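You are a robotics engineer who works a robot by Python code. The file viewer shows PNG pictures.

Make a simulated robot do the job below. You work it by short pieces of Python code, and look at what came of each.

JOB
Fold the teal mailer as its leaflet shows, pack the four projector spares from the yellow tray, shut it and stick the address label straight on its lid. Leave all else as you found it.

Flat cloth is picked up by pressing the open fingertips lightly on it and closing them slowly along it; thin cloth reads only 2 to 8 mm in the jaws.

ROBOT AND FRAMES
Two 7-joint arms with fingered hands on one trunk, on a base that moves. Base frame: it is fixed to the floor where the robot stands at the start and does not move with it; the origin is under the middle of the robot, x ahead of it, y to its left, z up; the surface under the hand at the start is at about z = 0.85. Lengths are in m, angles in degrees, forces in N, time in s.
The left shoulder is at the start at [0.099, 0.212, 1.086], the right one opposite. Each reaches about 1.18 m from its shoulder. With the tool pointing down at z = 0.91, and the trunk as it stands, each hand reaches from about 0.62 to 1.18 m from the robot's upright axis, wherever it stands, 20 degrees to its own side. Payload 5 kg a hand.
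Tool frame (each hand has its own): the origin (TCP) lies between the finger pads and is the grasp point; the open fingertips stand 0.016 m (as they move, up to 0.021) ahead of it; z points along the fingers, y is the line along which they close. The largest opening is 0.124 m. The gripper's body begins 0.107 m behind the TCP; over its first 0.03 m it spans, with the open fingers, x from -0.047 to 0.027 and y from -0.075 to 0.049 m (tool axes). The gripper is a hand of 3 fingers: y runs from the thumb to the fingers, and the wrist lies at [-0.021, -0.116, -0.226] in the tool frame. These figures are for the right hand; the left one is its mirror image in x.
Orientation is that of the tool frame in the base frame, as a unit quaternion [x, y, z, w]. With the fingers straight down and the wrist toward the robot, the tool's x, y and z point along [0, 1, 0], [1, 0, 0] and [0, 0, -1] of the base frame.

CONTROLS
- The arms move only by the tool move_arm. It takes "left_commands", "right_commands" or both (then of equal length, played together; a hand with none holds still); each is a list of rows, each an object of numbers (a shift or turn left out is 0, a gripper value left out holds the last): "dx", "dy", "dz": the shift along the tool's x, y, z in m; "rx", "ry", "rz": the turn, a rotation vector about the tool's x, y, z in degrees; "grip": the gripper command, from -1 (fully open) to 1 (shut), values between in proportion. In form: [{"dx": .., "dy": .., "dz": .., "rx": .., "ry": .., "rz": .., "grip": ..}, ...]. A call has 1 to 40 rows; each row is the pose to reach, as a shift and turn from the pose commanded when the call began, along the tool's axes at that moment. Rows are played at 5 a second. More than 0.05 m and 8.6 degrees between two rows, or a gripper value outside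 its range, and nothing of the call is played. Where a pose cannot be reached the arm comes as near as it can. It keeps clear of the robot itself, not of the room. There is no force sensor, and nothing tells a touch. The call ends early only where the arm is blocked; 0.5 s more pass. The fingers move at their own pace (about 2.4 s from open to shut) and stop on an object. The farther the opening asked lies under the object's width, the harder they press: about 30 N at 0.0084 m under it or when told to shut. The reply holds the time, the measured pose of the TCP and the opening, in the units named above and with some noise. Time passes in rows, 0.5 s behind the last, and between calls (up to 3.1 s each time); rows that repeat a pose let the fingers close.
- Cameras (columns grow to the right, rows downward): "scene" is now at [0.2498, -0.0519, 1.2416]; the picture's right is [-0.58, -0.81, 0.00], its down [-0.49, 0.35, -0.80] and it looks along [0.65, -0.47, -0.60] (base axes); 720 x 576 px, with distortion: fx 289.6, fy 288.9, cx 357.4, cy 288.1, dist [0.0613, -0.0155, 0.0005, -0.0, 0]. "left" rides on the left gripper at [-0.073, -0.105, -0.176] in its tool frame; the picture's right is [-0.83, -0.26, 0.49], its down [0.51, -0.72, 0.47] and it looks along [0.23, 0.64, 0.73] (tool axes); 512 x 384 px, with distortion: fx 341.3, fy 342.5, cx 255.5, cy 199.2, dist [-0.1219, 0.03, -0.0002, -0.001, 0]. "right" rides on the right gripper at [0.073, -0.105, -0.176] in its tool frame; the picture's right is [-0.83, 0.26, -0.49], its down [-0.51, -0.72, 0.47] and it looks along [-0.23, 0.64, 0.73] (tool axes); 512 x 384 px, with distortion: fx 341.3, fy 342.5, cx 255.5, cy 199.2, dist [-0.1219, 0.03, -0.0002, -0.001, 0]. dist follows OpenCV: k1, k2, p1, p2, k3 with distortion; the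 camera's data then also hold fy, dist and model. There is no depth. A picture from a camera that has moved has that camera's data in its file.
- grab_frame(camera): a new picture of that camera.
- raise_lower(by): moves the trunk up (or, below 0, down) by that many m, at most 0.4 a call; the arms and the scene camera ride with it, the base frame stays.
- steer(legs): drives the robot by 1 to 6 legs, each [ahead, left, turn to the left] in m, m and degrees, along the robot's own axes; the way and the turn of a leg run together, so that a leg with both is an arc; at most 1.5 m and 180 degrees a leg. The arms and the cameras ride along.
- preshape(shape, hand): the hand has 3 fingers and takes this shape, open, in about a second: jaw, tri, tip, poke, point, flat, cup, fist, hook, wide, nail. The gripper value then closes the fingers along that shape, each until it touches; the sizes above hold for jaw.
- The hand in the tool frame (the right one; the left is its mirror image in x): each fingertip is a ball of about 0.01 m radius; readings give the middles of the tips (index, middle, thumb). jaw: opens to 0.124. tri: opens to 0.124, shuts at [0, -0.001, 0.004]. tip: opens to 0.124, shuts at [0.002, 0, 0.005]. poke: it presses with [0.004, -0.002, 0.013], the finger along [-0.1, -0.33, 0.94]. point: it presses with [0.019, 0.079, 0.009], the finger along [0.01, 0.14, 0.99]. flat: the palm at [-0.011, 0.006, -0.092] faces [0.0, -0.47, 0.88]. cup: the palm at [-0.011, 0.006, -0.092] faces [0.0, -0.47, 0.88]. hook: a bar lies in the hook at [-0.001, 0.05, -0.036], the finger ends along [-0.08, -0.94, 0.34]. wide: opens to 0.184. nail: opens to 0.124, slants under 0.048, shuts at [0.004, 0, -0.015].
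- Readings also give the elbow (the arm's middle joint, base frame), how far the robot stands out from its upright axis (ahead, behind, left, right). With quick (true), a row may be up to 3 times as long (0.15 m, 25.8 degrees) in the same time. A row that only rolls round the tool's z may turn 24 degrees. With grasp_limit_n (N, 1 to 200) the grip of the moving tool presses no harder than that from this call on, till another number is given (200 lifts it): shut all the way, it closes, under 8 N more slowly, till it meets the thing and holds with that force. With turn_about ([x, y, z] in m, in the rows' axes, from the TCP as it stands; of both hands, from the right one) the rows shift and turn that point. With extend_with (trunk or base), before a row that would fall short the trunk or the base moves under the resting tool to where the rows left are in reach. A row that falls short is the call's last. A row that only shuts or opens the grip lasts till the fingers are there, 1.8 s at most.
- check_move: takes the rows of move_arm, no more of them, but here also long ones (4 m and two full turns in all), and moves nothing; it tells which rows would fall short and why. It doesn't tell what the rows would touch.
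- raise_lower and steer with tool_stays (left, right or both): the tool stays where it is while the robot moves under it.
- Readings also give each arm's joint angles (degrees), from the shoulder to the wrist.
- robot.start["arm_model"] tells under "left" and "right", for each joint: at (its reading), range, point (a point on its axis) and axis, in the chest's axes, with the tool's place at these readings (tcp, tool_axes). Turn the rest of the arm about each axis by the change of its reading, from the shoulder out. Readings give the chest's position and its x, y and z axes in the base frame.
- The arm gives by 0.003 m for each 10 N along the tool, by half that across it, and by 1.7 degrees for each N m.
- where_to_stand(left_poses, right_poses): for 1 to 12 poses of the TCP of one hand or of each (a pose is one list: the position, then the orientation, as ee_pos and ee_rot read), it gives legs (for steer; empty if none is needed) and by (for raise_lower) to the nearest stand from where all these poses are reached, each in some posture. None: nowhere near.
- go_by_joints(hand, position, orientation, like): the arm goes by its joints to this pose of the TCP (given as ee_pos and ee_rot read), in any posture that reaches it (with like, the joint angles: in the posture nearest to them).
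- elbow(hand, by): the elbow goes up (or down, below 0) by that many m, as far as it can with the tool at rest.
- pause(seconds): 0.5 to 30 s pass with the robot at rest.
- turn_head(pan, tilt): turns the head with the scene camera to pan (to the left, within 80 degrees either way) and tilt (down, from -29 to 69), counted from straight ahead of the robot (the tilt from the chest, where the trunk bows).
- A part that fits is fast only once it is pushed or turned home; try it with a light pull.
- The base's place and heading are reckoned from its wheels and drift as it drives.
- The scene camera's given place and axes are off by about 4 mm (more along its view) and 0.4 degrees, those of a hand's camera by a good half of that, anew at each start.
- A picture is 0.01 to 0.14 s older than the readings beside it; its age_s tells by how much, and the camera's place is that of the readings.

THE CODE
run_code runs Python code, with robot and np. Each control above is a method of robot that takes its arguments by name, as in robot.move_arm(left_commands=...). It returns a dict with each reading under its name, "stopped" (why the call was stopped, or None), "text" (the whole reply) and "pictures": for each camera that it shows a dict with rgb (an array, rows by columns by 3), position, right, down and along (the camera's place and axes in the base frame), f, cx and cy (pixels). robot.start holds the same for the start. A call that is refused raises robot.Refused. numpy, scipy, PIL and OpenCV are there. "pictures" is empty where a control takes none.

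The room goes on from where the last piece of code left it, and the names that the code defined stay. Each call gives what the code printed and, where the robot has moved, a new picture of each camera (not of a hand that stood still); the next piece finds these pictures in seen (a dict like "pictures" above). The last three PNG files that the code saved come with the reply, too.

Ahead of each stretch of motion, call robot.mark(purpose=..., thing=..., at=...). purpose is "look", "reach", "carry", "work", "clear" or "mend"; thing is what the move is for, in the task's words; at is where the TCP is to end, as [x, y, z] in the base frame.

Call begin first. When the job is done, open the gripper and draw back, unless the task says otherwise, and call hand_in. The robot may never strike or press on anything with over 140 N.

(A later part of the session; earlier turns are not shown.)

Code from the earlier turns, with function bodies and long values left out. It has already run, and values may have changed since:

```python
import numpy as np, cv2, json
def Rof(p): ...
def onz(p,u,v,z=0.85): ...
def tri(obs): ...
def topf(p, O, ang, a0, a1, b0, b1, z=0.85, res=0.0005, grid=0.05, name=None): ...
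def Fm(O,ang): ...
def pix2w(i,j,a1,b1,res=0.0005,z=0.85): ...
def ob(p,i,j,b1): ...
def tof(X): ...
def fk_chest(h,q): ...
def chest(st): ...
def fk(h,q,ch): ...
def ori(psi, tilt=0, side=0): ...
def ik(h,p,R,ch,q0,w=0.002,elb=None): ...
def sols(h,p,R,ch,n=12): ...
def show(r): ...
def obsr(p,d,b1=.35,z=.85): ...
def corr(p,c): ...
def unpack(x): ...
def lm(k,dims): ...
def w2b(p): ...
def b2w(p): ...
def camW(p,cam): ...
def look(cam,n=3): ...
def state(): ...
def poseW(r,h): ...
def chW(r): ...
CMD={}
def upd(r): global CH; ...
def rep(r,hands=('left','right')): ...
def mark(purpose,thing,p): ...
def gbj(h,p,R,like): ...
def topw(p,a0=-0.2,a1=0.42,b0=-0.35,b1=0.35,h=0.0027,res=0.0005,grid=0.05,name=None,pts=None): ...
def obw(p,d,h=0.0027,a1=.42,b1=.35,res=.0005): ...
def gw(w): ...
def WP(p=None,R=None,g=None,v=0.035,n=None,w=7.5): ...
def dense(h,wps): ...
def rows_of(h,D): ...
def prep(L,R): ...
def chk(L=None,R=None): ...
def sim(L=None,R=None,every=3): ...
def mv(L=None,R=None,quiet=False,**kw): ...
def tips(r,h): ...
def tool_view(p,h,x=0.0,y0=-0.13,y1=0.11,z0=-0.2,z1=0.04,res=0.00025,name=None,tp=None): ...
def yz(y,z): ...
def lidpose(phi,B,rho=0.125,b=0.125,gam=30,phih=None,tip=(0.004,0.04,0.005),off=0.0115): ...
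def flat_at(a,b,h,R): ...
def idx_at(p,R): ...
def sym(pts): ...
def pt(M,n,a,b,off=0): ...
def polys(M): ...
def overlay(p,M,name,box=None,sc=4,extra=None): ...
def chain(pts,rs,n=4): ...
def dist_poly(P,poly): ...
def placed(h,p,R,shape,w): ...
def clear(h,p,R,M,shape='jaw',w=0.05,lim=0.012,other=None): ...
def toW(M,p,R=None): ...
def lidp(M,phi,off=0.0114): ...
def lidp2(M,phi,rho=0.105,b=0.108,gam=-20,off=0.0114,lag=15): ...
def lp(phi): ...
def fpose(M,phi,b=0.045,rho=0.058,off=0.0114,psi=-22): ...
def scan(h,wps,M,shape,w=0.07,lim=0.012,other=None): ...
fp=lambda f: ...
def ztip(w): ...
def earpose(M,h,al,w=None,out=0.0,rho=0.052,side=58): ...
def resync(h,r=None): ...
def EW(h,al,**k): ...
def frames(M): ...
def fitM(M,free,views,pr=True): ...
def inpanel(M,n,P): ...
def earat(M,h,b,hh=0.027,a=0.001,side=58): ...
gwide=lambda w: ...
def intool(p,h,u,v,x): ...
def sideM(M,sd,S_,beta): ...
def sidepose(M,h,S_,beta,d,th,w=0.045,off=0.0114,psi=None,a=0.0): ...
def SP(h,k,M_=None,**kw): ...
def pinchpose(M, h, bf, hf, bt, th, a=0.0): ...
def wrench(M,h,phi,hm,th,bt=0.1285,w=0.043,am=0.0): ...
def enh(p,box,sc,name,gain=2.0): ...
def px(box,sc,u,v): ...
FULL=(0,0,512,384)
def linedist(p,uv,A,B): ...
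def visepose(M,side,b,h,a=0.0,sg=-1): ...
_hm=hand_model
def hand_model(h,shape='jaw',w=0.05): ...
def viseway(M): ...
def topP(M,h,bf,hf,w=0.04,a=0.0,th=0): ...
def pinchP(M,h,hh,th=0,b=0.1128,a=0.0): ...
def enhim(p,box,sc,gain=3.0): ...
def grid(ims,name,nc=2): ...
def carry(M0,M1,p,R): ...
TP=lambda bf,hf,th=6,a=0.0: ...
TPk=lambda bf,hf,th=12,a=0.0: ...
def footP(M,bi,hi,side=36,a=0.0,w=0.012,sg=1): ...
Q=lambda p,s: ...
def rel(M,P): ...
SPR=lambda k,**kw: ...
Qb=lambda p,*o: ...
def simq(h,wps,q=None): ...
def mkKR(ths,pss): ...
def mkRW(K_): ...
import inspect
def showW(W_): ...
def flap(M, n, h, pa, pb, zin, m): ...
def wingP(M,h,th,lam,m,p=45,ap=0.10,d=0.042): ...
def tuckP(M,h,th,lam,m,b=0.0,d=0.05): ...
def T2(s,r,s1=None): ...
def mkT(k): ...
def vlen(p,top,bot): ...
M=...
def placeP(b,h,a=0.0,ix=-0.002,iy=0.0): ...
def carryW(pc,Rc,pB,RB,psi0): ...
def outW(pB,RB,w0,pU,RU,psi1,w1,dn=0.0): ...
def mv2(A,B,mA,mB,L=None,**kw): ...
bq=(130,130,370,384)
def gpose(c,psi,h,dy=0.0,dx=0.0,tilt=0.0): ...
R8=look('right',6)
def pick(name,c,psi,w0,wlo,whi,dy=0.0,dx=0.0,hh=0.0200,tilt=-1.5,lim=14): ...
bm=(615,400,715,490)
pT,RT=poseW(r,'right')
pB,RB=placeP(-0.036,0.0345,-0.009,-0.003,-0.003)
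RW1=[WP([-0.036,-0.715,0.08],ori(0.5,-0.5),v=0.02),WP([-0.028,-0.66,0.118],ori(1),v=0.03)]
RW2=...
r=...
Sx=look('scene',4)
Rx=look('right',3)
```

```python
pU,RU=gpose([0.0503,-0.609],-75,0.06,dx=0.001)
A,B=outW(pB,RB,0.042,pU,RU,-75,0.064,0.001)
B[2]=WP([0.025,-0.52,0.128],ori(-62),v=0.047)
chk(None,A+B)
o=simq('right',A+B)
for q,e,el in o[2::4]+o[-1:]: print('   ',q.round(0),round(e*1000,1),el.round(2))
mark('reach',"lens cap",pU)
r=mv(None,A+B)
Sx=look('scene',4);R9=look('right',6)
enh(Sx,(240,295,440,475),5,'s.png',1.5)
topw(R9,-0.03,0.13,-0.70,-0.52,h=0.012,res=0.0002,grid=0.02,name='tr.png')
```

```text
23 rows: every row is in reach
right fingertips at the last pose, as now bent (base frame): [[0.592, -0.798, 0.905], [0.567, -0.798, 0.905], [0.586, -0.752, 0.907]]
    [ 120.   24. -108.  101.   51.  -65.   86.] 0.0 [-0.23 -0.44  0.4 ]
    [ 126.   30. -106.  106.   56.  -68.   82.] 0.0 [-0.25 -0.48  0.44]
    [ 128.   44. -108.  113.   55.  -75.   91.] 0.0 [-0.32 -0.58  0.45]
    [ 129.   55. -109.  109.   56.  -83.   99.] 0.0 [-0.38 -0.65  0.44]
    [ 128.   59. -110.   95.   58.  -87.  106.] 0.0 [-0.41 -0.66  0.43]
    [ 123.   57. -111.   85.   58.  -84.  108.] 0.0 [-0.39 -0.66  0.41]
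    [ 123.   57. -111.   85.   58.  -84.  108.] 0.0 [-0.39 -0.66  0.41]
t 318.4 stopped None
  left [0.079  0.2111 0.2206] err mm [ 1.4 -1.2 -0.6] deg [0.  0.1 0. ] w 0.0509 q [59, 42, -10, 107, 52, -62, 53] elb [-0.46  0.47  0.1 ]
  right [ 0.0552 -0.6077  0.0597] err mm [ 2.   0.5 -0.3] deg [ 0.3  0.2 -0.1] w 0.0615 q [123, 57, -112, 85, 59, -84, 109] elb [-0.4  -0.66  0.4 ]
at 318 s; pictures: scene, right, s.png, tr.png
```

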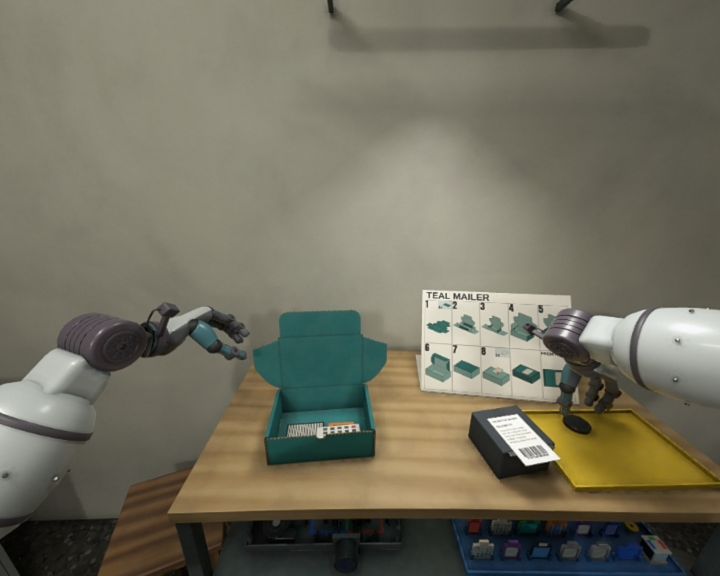

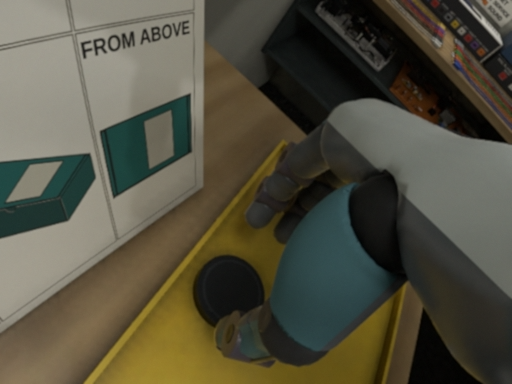

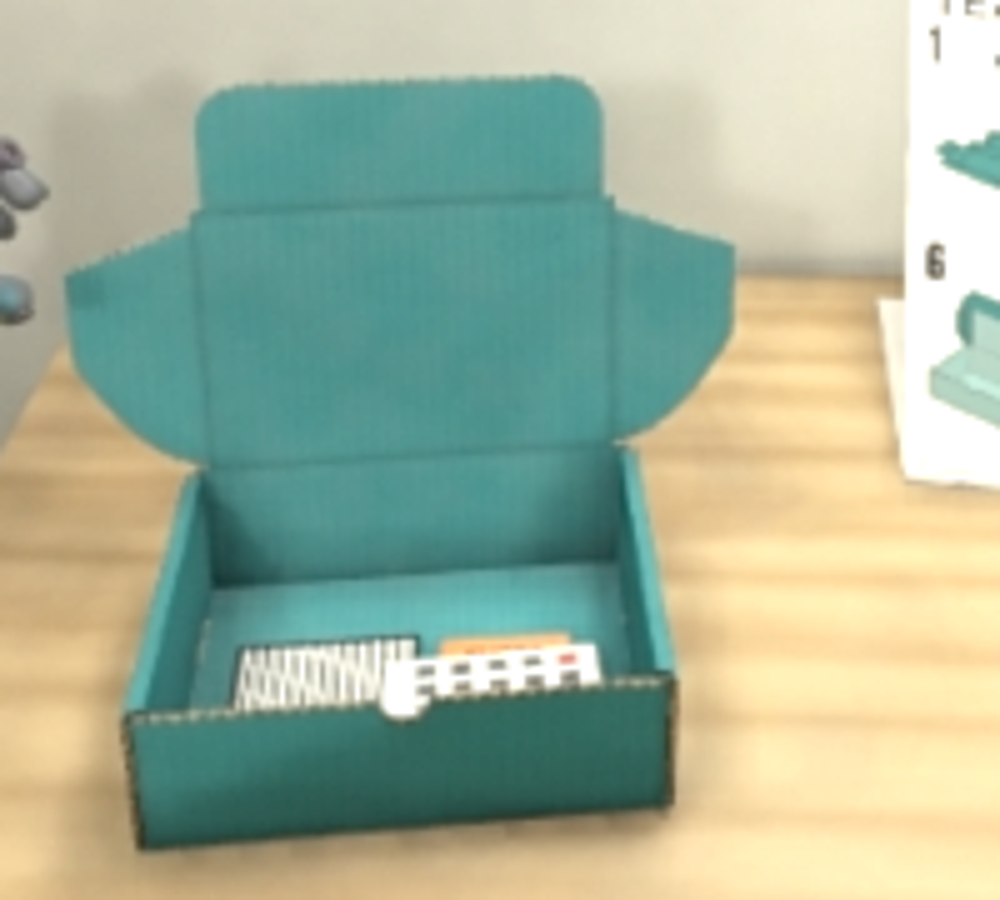

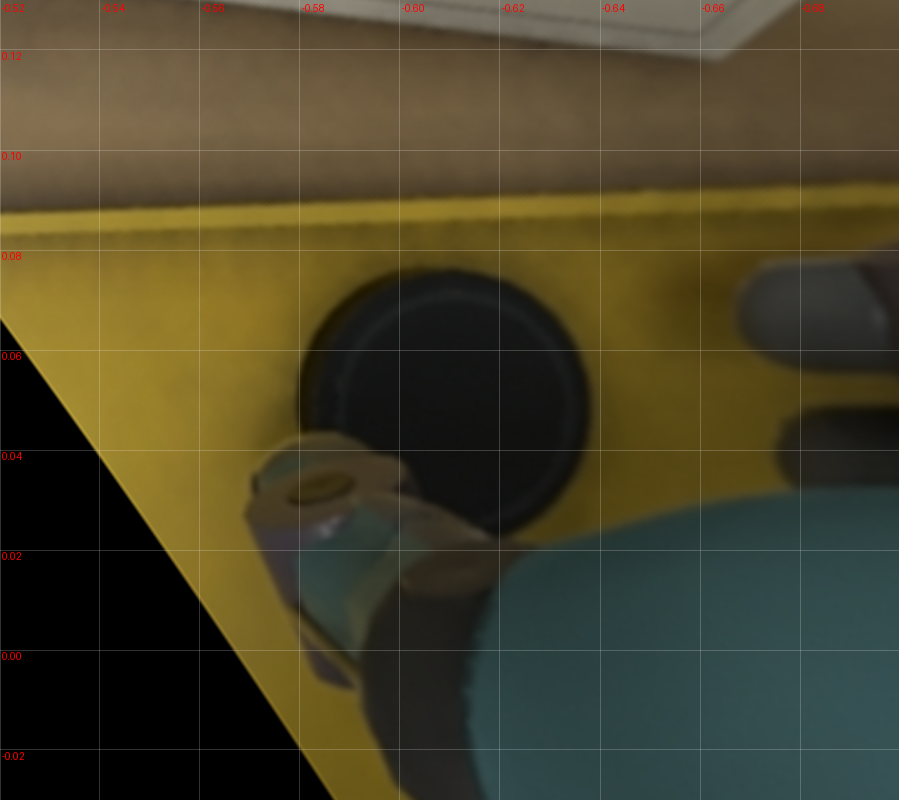

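```python
r=pick('lens cap',[0.0488,-0.6103],-75,0.063,0.03,0.052,dx=0.0005,dy=-0.0015)
Sx=look('scene',4);Rx=look('right',4)
bc=(535,370,635,460);enh(Sx,bc,10,'s.png',1.8);enh(Rx,bq,4,'r.png',2.5)
```

```text
t 321.1 stopped None
  left [0.0785 0.2118 0.2208] err mm [ 0.8 -0.6 -0.4] deg [0.  0.1 0. ] w 0.0509 q [59, 42, -10, 107, 52, -62, 53] elb [-0.46  0.46  0.1 ]
  right [ 0.0513 -0.6081  0.0209] err mm [0.4 0.1 0.9] deg [-0.1 -0.2 -0.3] w 0.0458 q [120, 56, -112, 83, 59, -80, 110] elb [-0.39 -0.66  0.39]
[[ 0.0689 -0.6364  0.015 ]
 [ 0.0438 -0.6426  0.0145]
 [ 0.0421 -0.5746  0.0179]]
t 323.6 stopped None
  left [0.0788 0.2117 0.2206] err mm [ 1.2 -0.7 -0.6] deg [0.  0.1 0. ] w 0.0509 q [59, 42, -10, 107, 52, -62, 53] elb [-0.46  0.46  0.1 ]
  right [ 0.052  -0.6078  0.0479] err mm [ 1.2  0.4 -0.1] deg [ 0.  -0.1 -0.1] w 0.005 q [122, 57, -111, 84, 59, -83, 108] elb [-0.39 -0.66  0.4 ]
[[ 0.064  -0.6171  0.0432]
 [ 0.0385 -0.6203  0.0427]
 [ 0.0486 -0.5936  0.0444]] [[0.0092, 0.0122, 0.0044], [-0.0163, 0.0088, 0.005], [0.0004, -0.0144, 0.0039]]
at 324 s; pictures: scene, right, s.png, r.png
```

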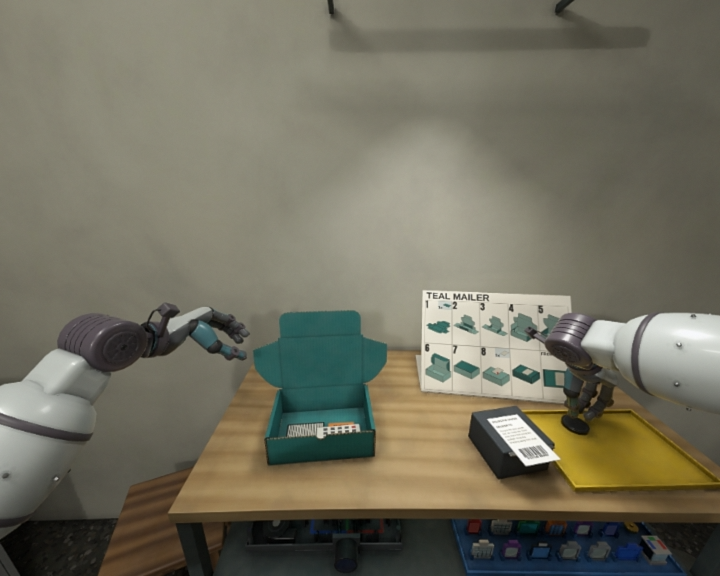

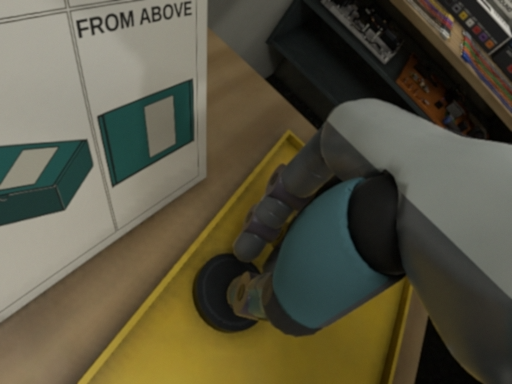

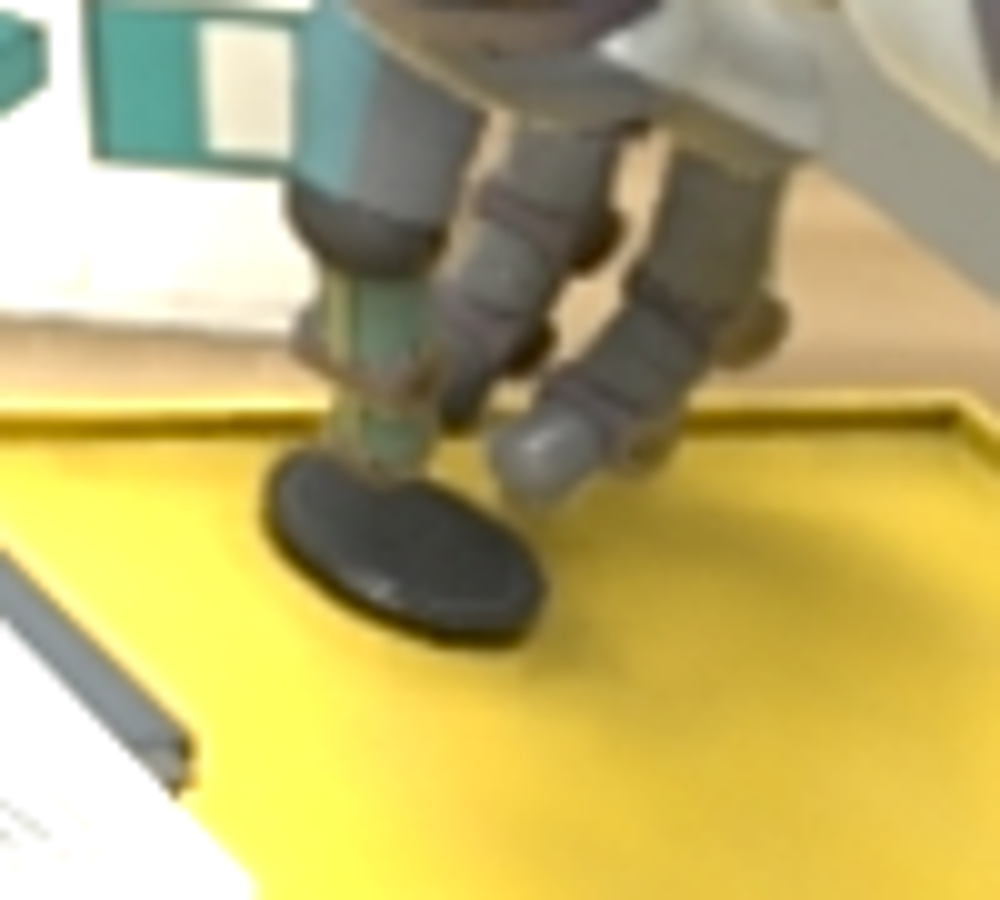

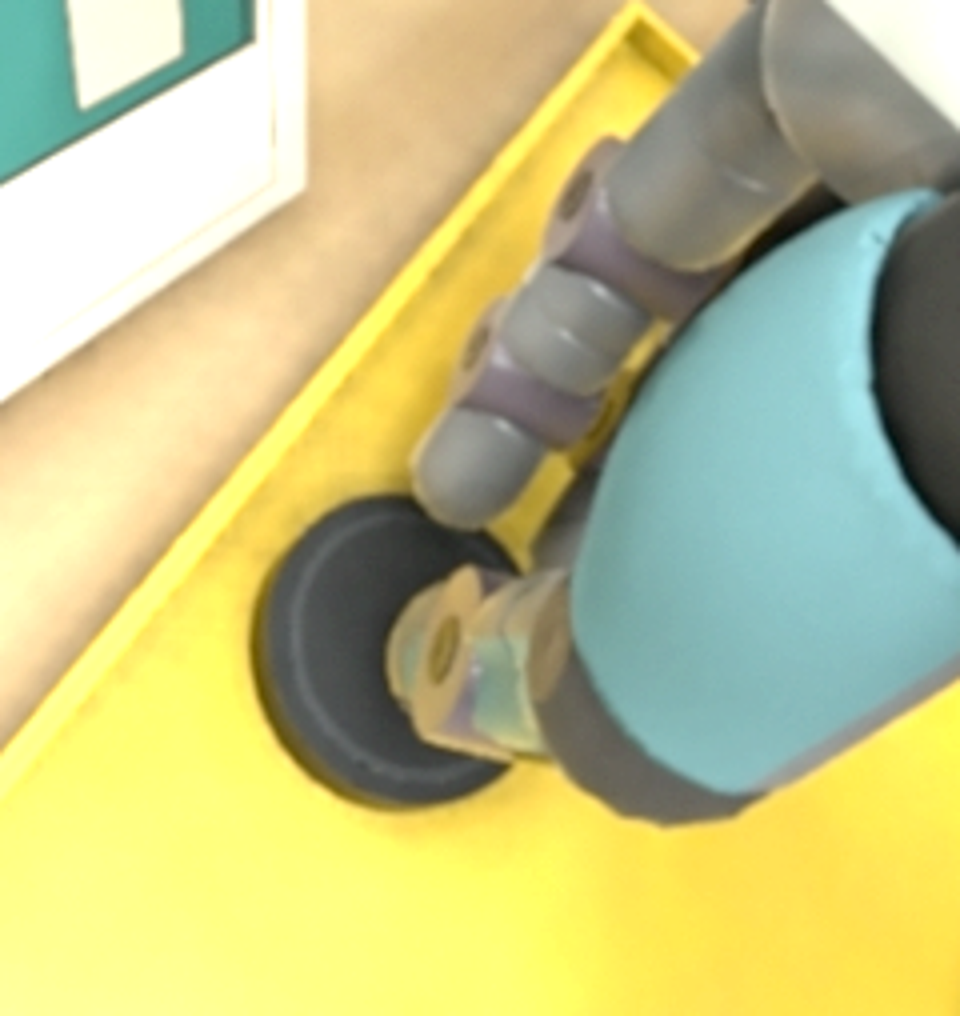

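```python
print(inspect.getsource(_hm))
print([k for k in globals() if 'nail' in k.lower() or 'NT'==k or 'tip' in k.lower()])
print({k:(v if not isinstance(v,dict) else '...') for k,v in robot.start.items() if k not in ('text','pictures','arm_model')}.keys())
enh(R8,(105,95,195,180),12,'a.png',3.0);enh(Rx,(180,240,280,345),10,'b.png',3.0)
topw(Rx,-0.03,0.13,-0.70,-0.52,h=0.012,res=0.0002,grid=0.02,name='tr.png')
```

```text
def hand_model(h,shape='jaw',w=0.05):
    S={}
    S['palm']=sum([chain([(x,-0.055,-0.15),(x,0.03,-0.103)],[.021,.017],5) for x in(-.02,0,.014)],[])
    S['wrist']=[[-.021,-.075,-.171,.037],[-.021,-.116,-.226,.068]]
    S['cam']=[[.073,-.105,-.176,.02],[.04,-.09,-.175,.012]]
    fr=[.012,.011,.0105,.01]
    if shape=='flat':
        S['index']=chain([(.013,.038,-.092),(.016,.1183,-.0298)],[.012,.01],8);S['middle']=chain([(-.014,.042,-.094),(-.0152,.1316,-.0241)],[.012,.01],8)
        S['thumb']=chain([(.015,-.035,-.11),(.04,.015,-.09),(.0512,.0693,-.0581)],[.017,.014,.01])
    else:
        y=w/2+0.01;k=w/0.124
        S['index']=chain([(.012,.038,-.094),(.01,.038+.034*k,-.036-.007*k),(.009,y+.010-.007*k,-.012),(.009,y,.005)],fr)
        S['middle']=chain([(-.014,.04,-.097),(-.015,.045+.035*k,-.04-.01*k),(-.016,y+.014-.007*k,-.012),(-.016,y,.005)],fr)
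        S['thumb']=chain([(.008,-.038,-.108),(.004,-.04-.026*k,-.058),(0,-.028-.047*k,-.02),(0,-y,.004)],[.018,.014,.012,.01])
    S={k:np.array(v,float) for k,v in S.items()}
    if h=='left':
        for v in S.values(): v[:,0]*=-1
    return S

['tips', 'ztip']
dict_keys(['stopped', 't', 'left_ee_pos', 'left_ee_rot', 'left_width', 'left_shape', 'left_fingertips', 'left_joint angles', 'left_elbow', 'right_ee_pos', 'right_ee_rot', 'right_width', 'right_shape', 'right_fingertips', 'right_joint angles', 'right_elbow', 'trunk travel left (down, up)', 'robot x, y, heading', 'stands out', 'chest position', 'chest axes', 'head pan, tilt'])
at 324 s; pictures: a.png, b.png, tr.png
```

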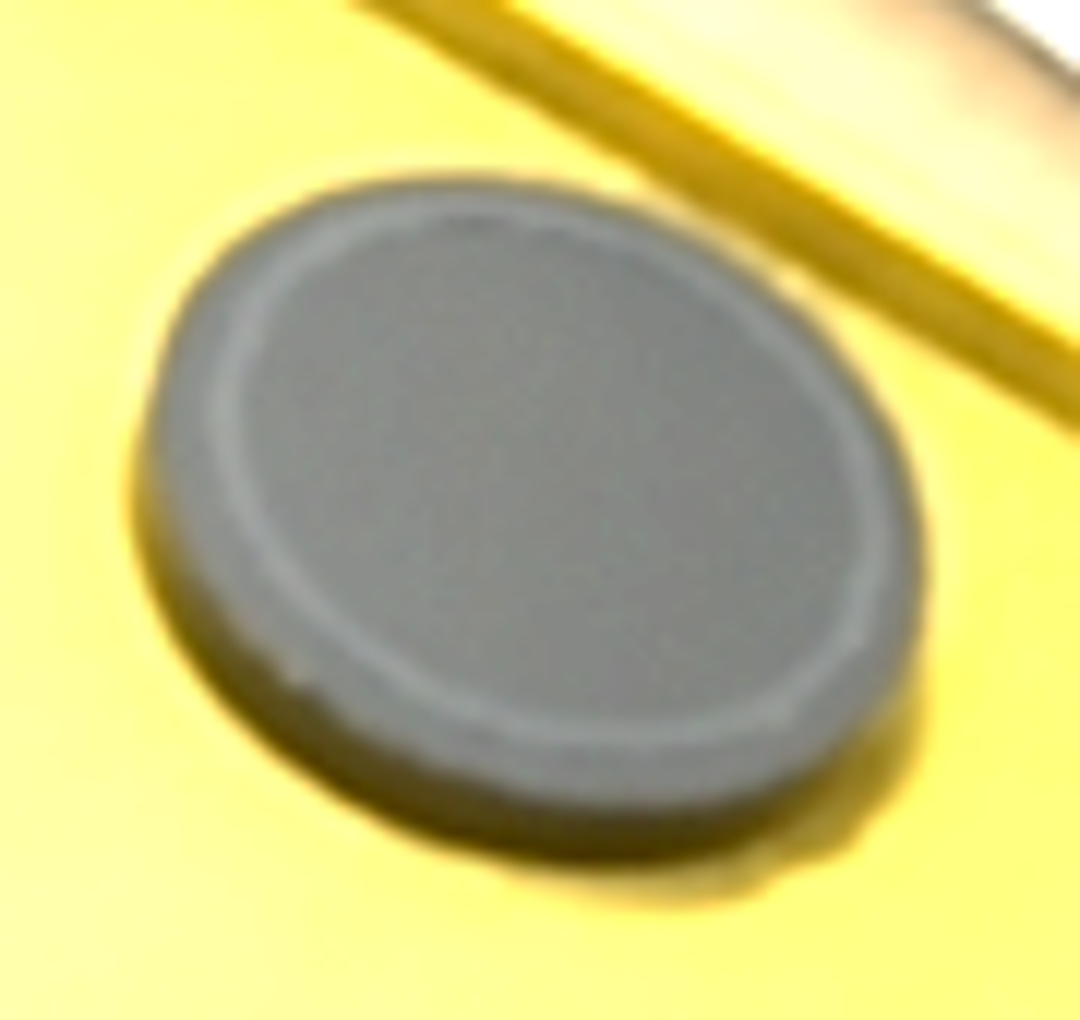

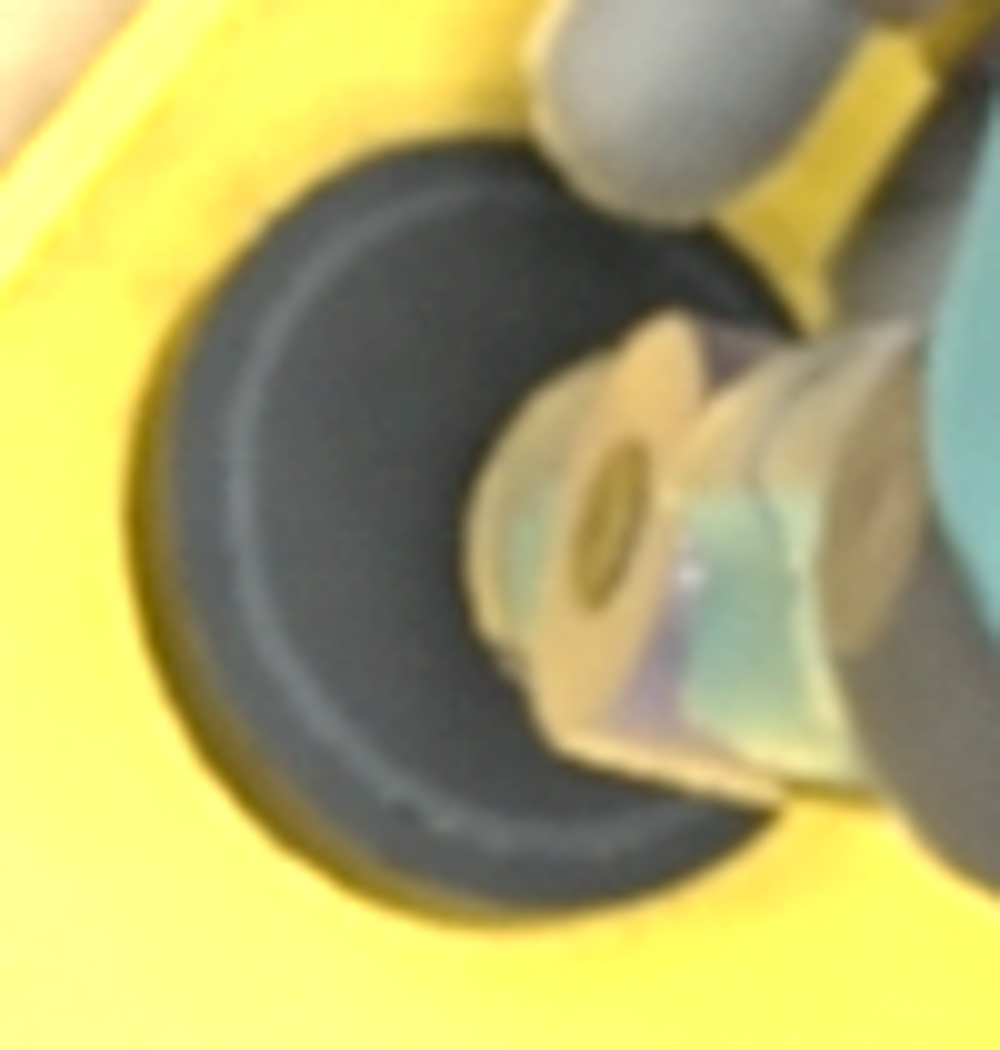

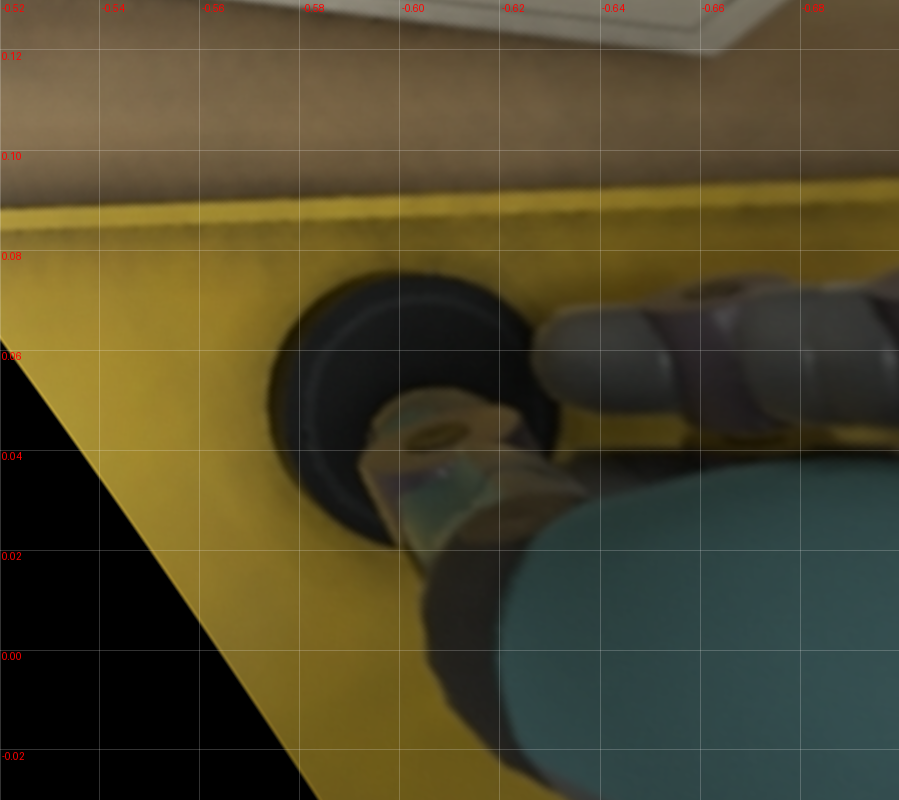

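```python
pG,RG=gpose([0.0483,-0.6047],-75,0.0212,dy=0.003,dx=0.0,tilt=-4.0)
mark('mend','lens cap',pG)
r=mv(None,[WP(pG+[0,0,0.02],RG,g=gwide(0.06),n=4),WP(pG+[0,0,0.005],n=2),WP(pG,n=1),WP(g=1.0,n=1),WP(n=7)],grasp_limit_n=14)
print(tips(r,'right').round(4),r['right_fingertips'])
Sx=look('scene',4);Rx=look('right',4)
enh(Sx,bc,10,'s.png',1.8);enh(Rx,bq,4,'r.png',2.5)
```

```text
t 327.4 stopped None
  left [0.0786 0.2117 0.2207] err mm [ 1.  -0.6 -0.5] deg [0.  0.1 0. ] w 0.0509 q [59, 42, -10, 107, 52, -62, 54] elb [-0.46  0.47  0.1 ]
  right [ 0.0511 -0.6067  0.0219] err mm [0.1 0.4 0.7] deg [0.  0.  0.1] w 0.0428 q [121, 57, -112, 83, 61, -80, 108] elb [-0.39 -0.66  0.39]
[[ 0.0678 -0.633   0.0151]
 [ 0.0429 -0.6398  0.0148]
 [ 0.0422 -0.5753  0.0208]] [[0.0093, 0.0301, 0.0047], [-0.0165, 0.0303, 0.005], [-0.0004, -0.0325, 0.0034]]
at 327 s; pictures: scene, right, s.png, r.png
```

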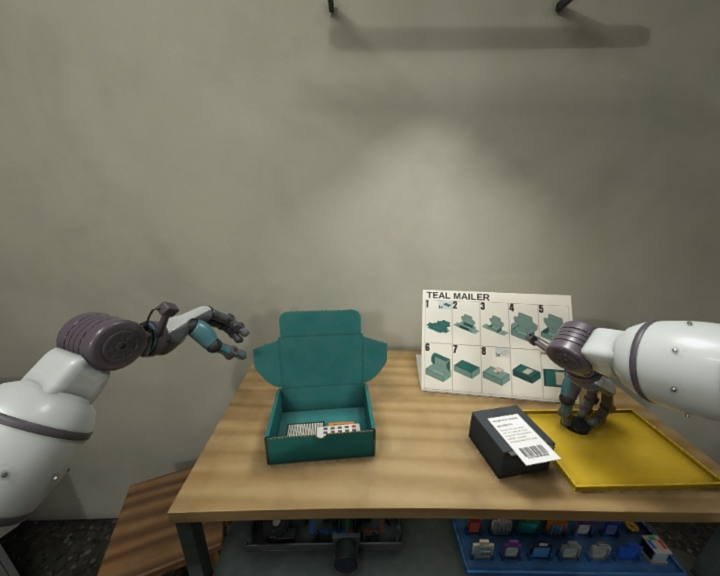

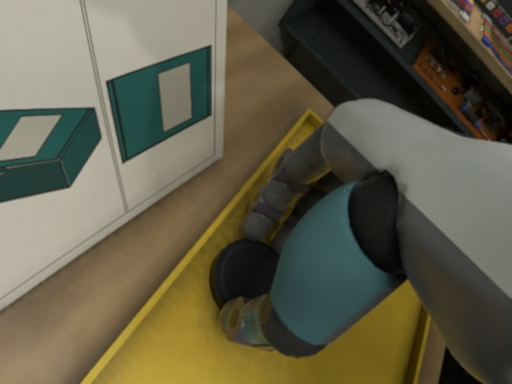

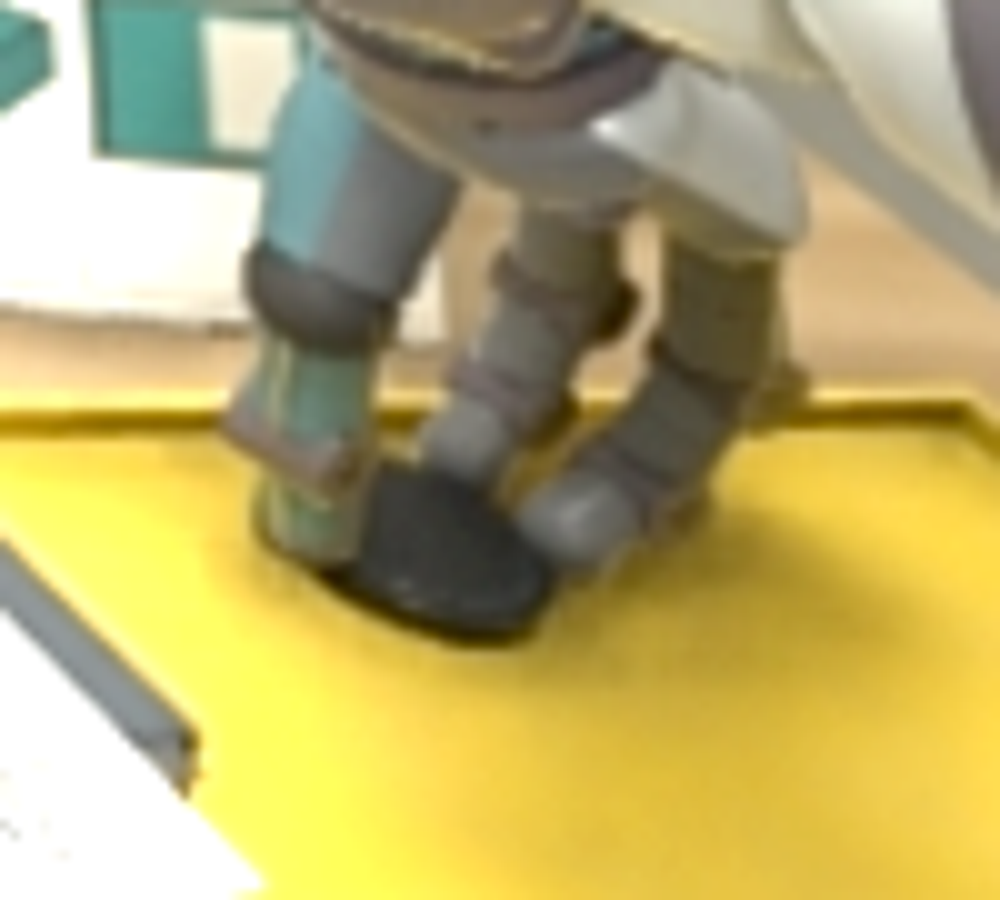

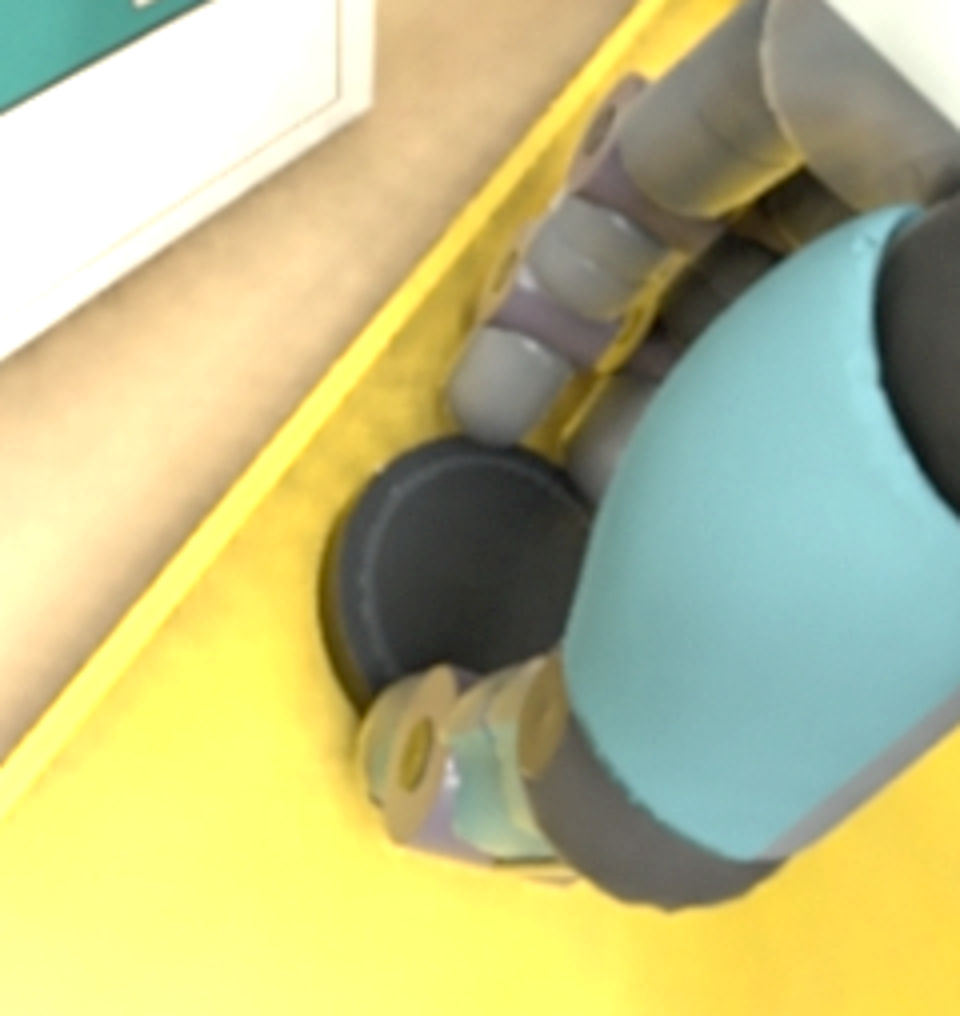

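```python
pf=pG+RG@[0,0.030,0.005];R2=ori(-75,-5.6);p2=pf+R2@RG.T@(pG-pf)
mark('reach','lens cap',p2)
r=mv(None,[WP(p2,R2,n=4),WP(n=2)])
print(tips(r,'right').round(4),r['right_fingertips'])
Rx=look('right',4);enh(Rx,bq,4,'r.png',2.5)
```

```text
t 329.1 stopped None
  left [0.0786 0.2118 0.2208] err mm [ 0.9 -0.5 -0.4] deg [0.  0.1 0. ] w 0.0509 q [59, 42, -10, 107, 52, -62, 54] elb [-0.46  0.47  0.1 ]
  right [ 0.0496 -0.6059  0.0243] err mm [-1.5  1.3  2.3] deg [-0.3  0.1 -0.1] w 0.0364 q [121, 57, -111, 82, 63, -80, 107] elb [-0.4  -0.66  0.39]
[[ 0.0647 -0.6283  0.0174]
 [ 0.0405 -0.6366  0.0163]
 [ 0.0416 -0.5783  0.024 ]] [[0.0089, 0.026, 0.0044], [-0.0166, 0.0279, 0.0055], [-0.0006, -0.0286, 0.003]]
at 329 s; pictures: scene, right, r.png
```

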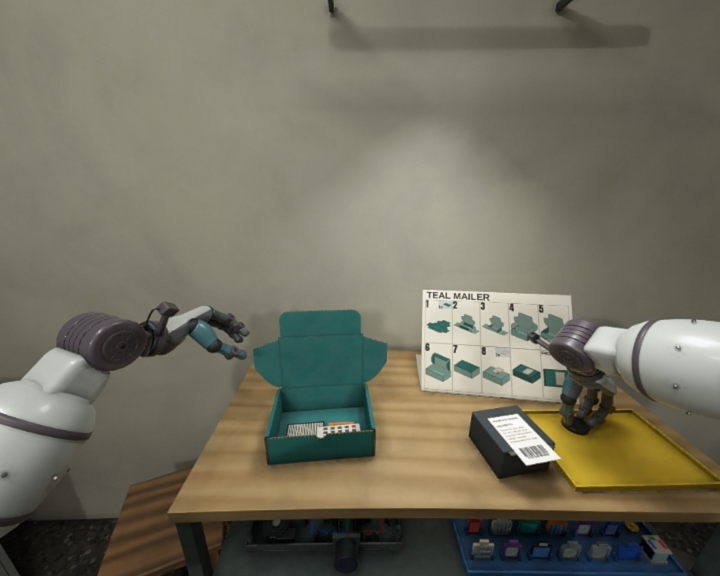

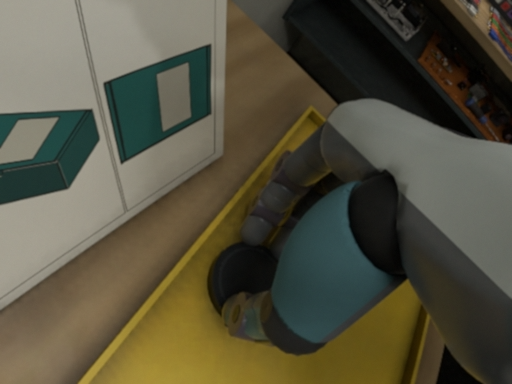

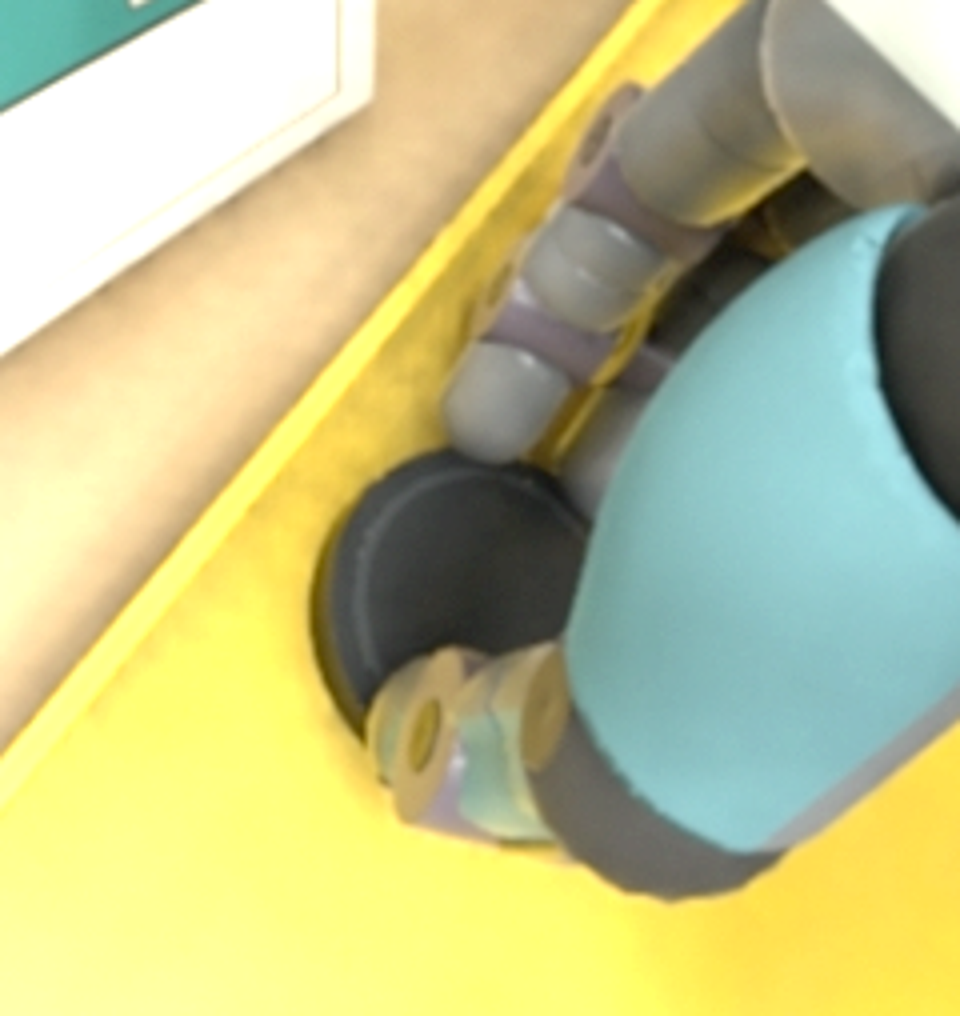

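```python
mark('carry','lens cap',p2+[0,0,0.028])
r=mv(None,[WP(p2+[0,0,0.008],n=4),WP(p2+[0,0,0.026],n=3)])
print(tips(r,'right').round(4),r['right_fingertips'])
Sx=look('scene',4);Rx=look('right',4)
enh(Sx,bc,10,'s.png',1.8);enh(Rx,bq,4,'r.png',2.5)
```

```text
t 330.9 stopped None
  left [0.0788 0.2115 0.2207] err mm [ 1.1 -0.8 -0.5] deg [0.  0.1 0. ] w 0.0509 q [59, 42, -10, 107, 52, -62, 54] elb [-0.46  0.47  0.1 ]
  right [ 0.0518 -0.6079  0.0476] err mm [ 0.8 -0.6 -0.4] deg [-0.3  0.1 -0.1] w 0.0319 q [122, 58, -110, 83, 63, -82, 106] elb [-0.4  -0.66  0.4 ]
[[ 0.0662 -0.6272  0.0411]
 [ 0.0428 -0.6385  0.0396]
 [ 0.0455 -0.5818  0.0462]] [[0.0089, 0.0228, 0.0043], [-0.0166, 0.0279, 0.0055], [0.0006, -0.0266, 0.0039]]
at 331 s; pictures: scene, right, s.png, r.png
```

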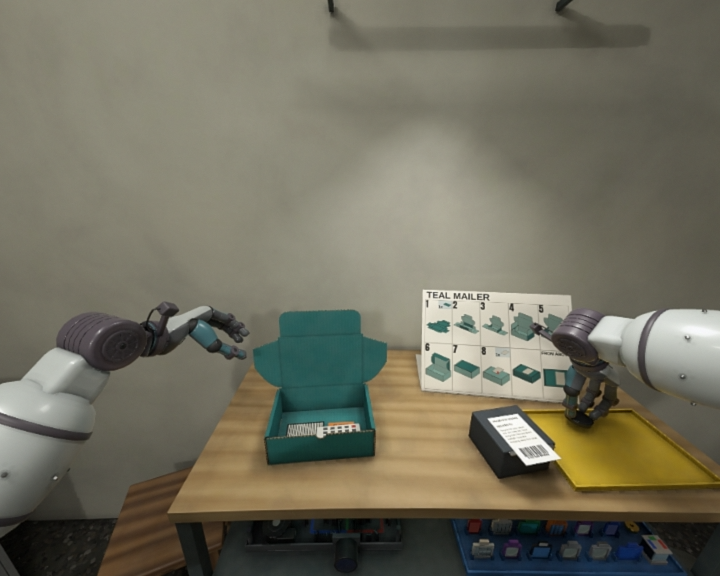

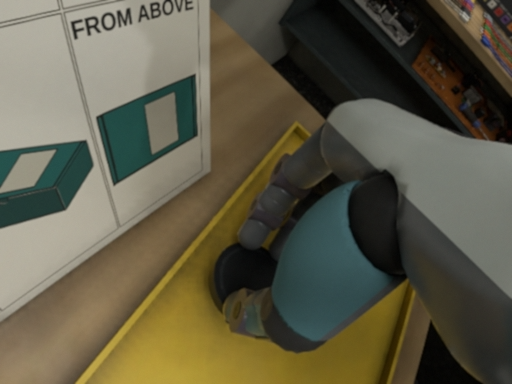

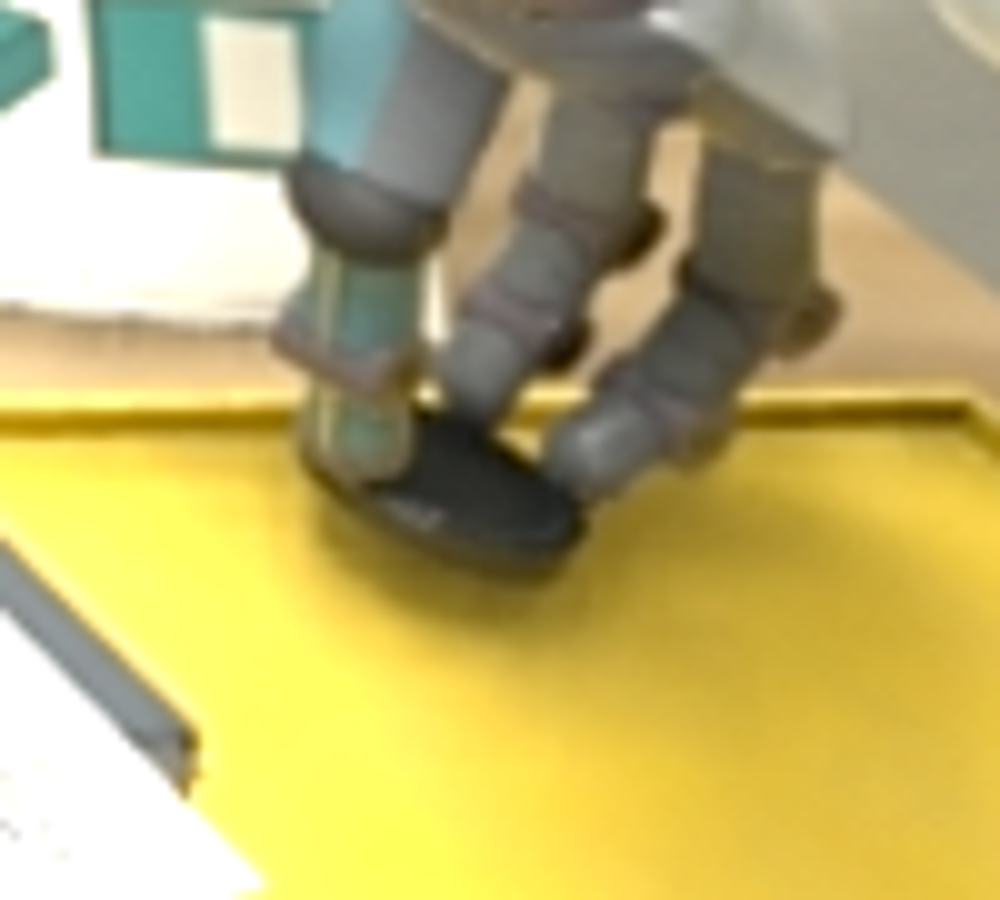

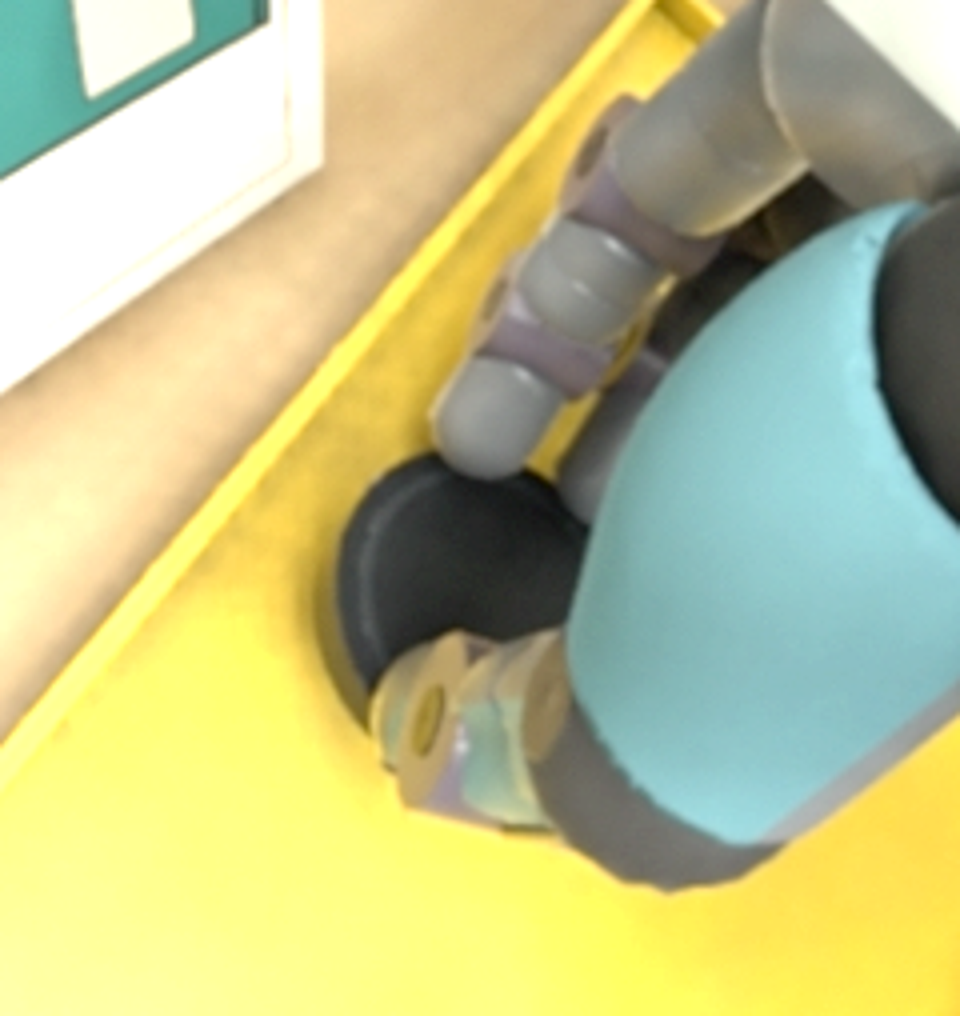

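```python
pB,RB=placeP(0.053,0.0345,-0.005,-0.004,-0.002)
RW1=[WP([0.047,-0.606,0.08],ori(-73,-4),v=0.018),WP([0.038,-0.59,0.118],ori(-68,-2),v=0.022)]
RW2=[WP([0.015,-0.48,0.132],ori(-52),v=0.03),WP([0.004,-0.14,0.132],ori(-5),v=0.038),WP(pB*[1,1,0]+[-0.008,-0.02,0.12],RB,v=0.035),WP(pB+[-0.002,0,0.05],RB,v=0.028),WP(pB+[0,0,0.008],RB,v=0.022),WP(pB,RB,n=2)]
scan('right',RW1+RW2,M,'jaw',0.05,0.003,placed('left',*CMD['left'],'jaw',0.05));chk(None,RW1+RW2)
f0=np.array(r['right_fingertips'])
mark('carry','lens cap',pB)
r=mv(None,RW1);print(r['right_fingertips'])
if np.abs(np.array(r['right_fingertips'])-f0).max()<0.002: r=mv(None,RW2)
print(r['right_fingertips'])
Sx=look('scene',4);Rx=look('right',3)
enh(Sx,(240,295,440,475),5,'s.png',1.5);enh(Rx,FULL,2.2,'r.png',1.7)
```

```text
29 rows: every row is in reach
right fingertips at the last pose, as now bent (base frame): [[0.799, -0.115, 0.88], [0.797, -0.14, 0.879], [0.748, -0.11, 0.881]]
t 332.2 stopped None
  left [0.0785 0.2119 0.2207] err mm [ 0.8 -0.5 -0.5] deg [-0.   0.1  0. ] w 0.0509 q [59, 42, -10, 107, 52, -62, 53] elb [-0.46  0.47  0.1 ]
  right [ 0.0373 -0.5892  0.1174] err mm [-0.7  0.8 -0.6] deg [ 0.1 -0.  -0.3] w 0.0307 q [129, 60, -110, 91, 61, -85, 102] elb [-0.42 -0.68  0.43]
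[[0.0079, 0.023, 0.0043], [-0.0166, 0.0279, 0.0055], [-0.0001, -0.0269, 0.0039]]
t 337.5 stopped None
  left [0.0764 0.2133 0.2189] err mm [-1.3  0.9 -2.3] deg [0.  0.1 0. ] w 0.0509 q [59, 42, -11, 107, 52, -62, 53] elb [-0.46  0.46  0.1 ]
  right [0.0177 0.0801 0.0346] err mm [-1.   2.   0.1] deg [-0.1  0.1 -0.2] w 0.0316 q [119, 14, -107, 94, 51, -68, 89] elb [-0.2  -0.36  0.39]
[[0.009, 0.016, 0.0023], [-0.0158, 0.0311, 0.0061], [0.0013, -0.0229, 0.0014]]
at 337 s; pictures: scene, right, s.png, r.png
```

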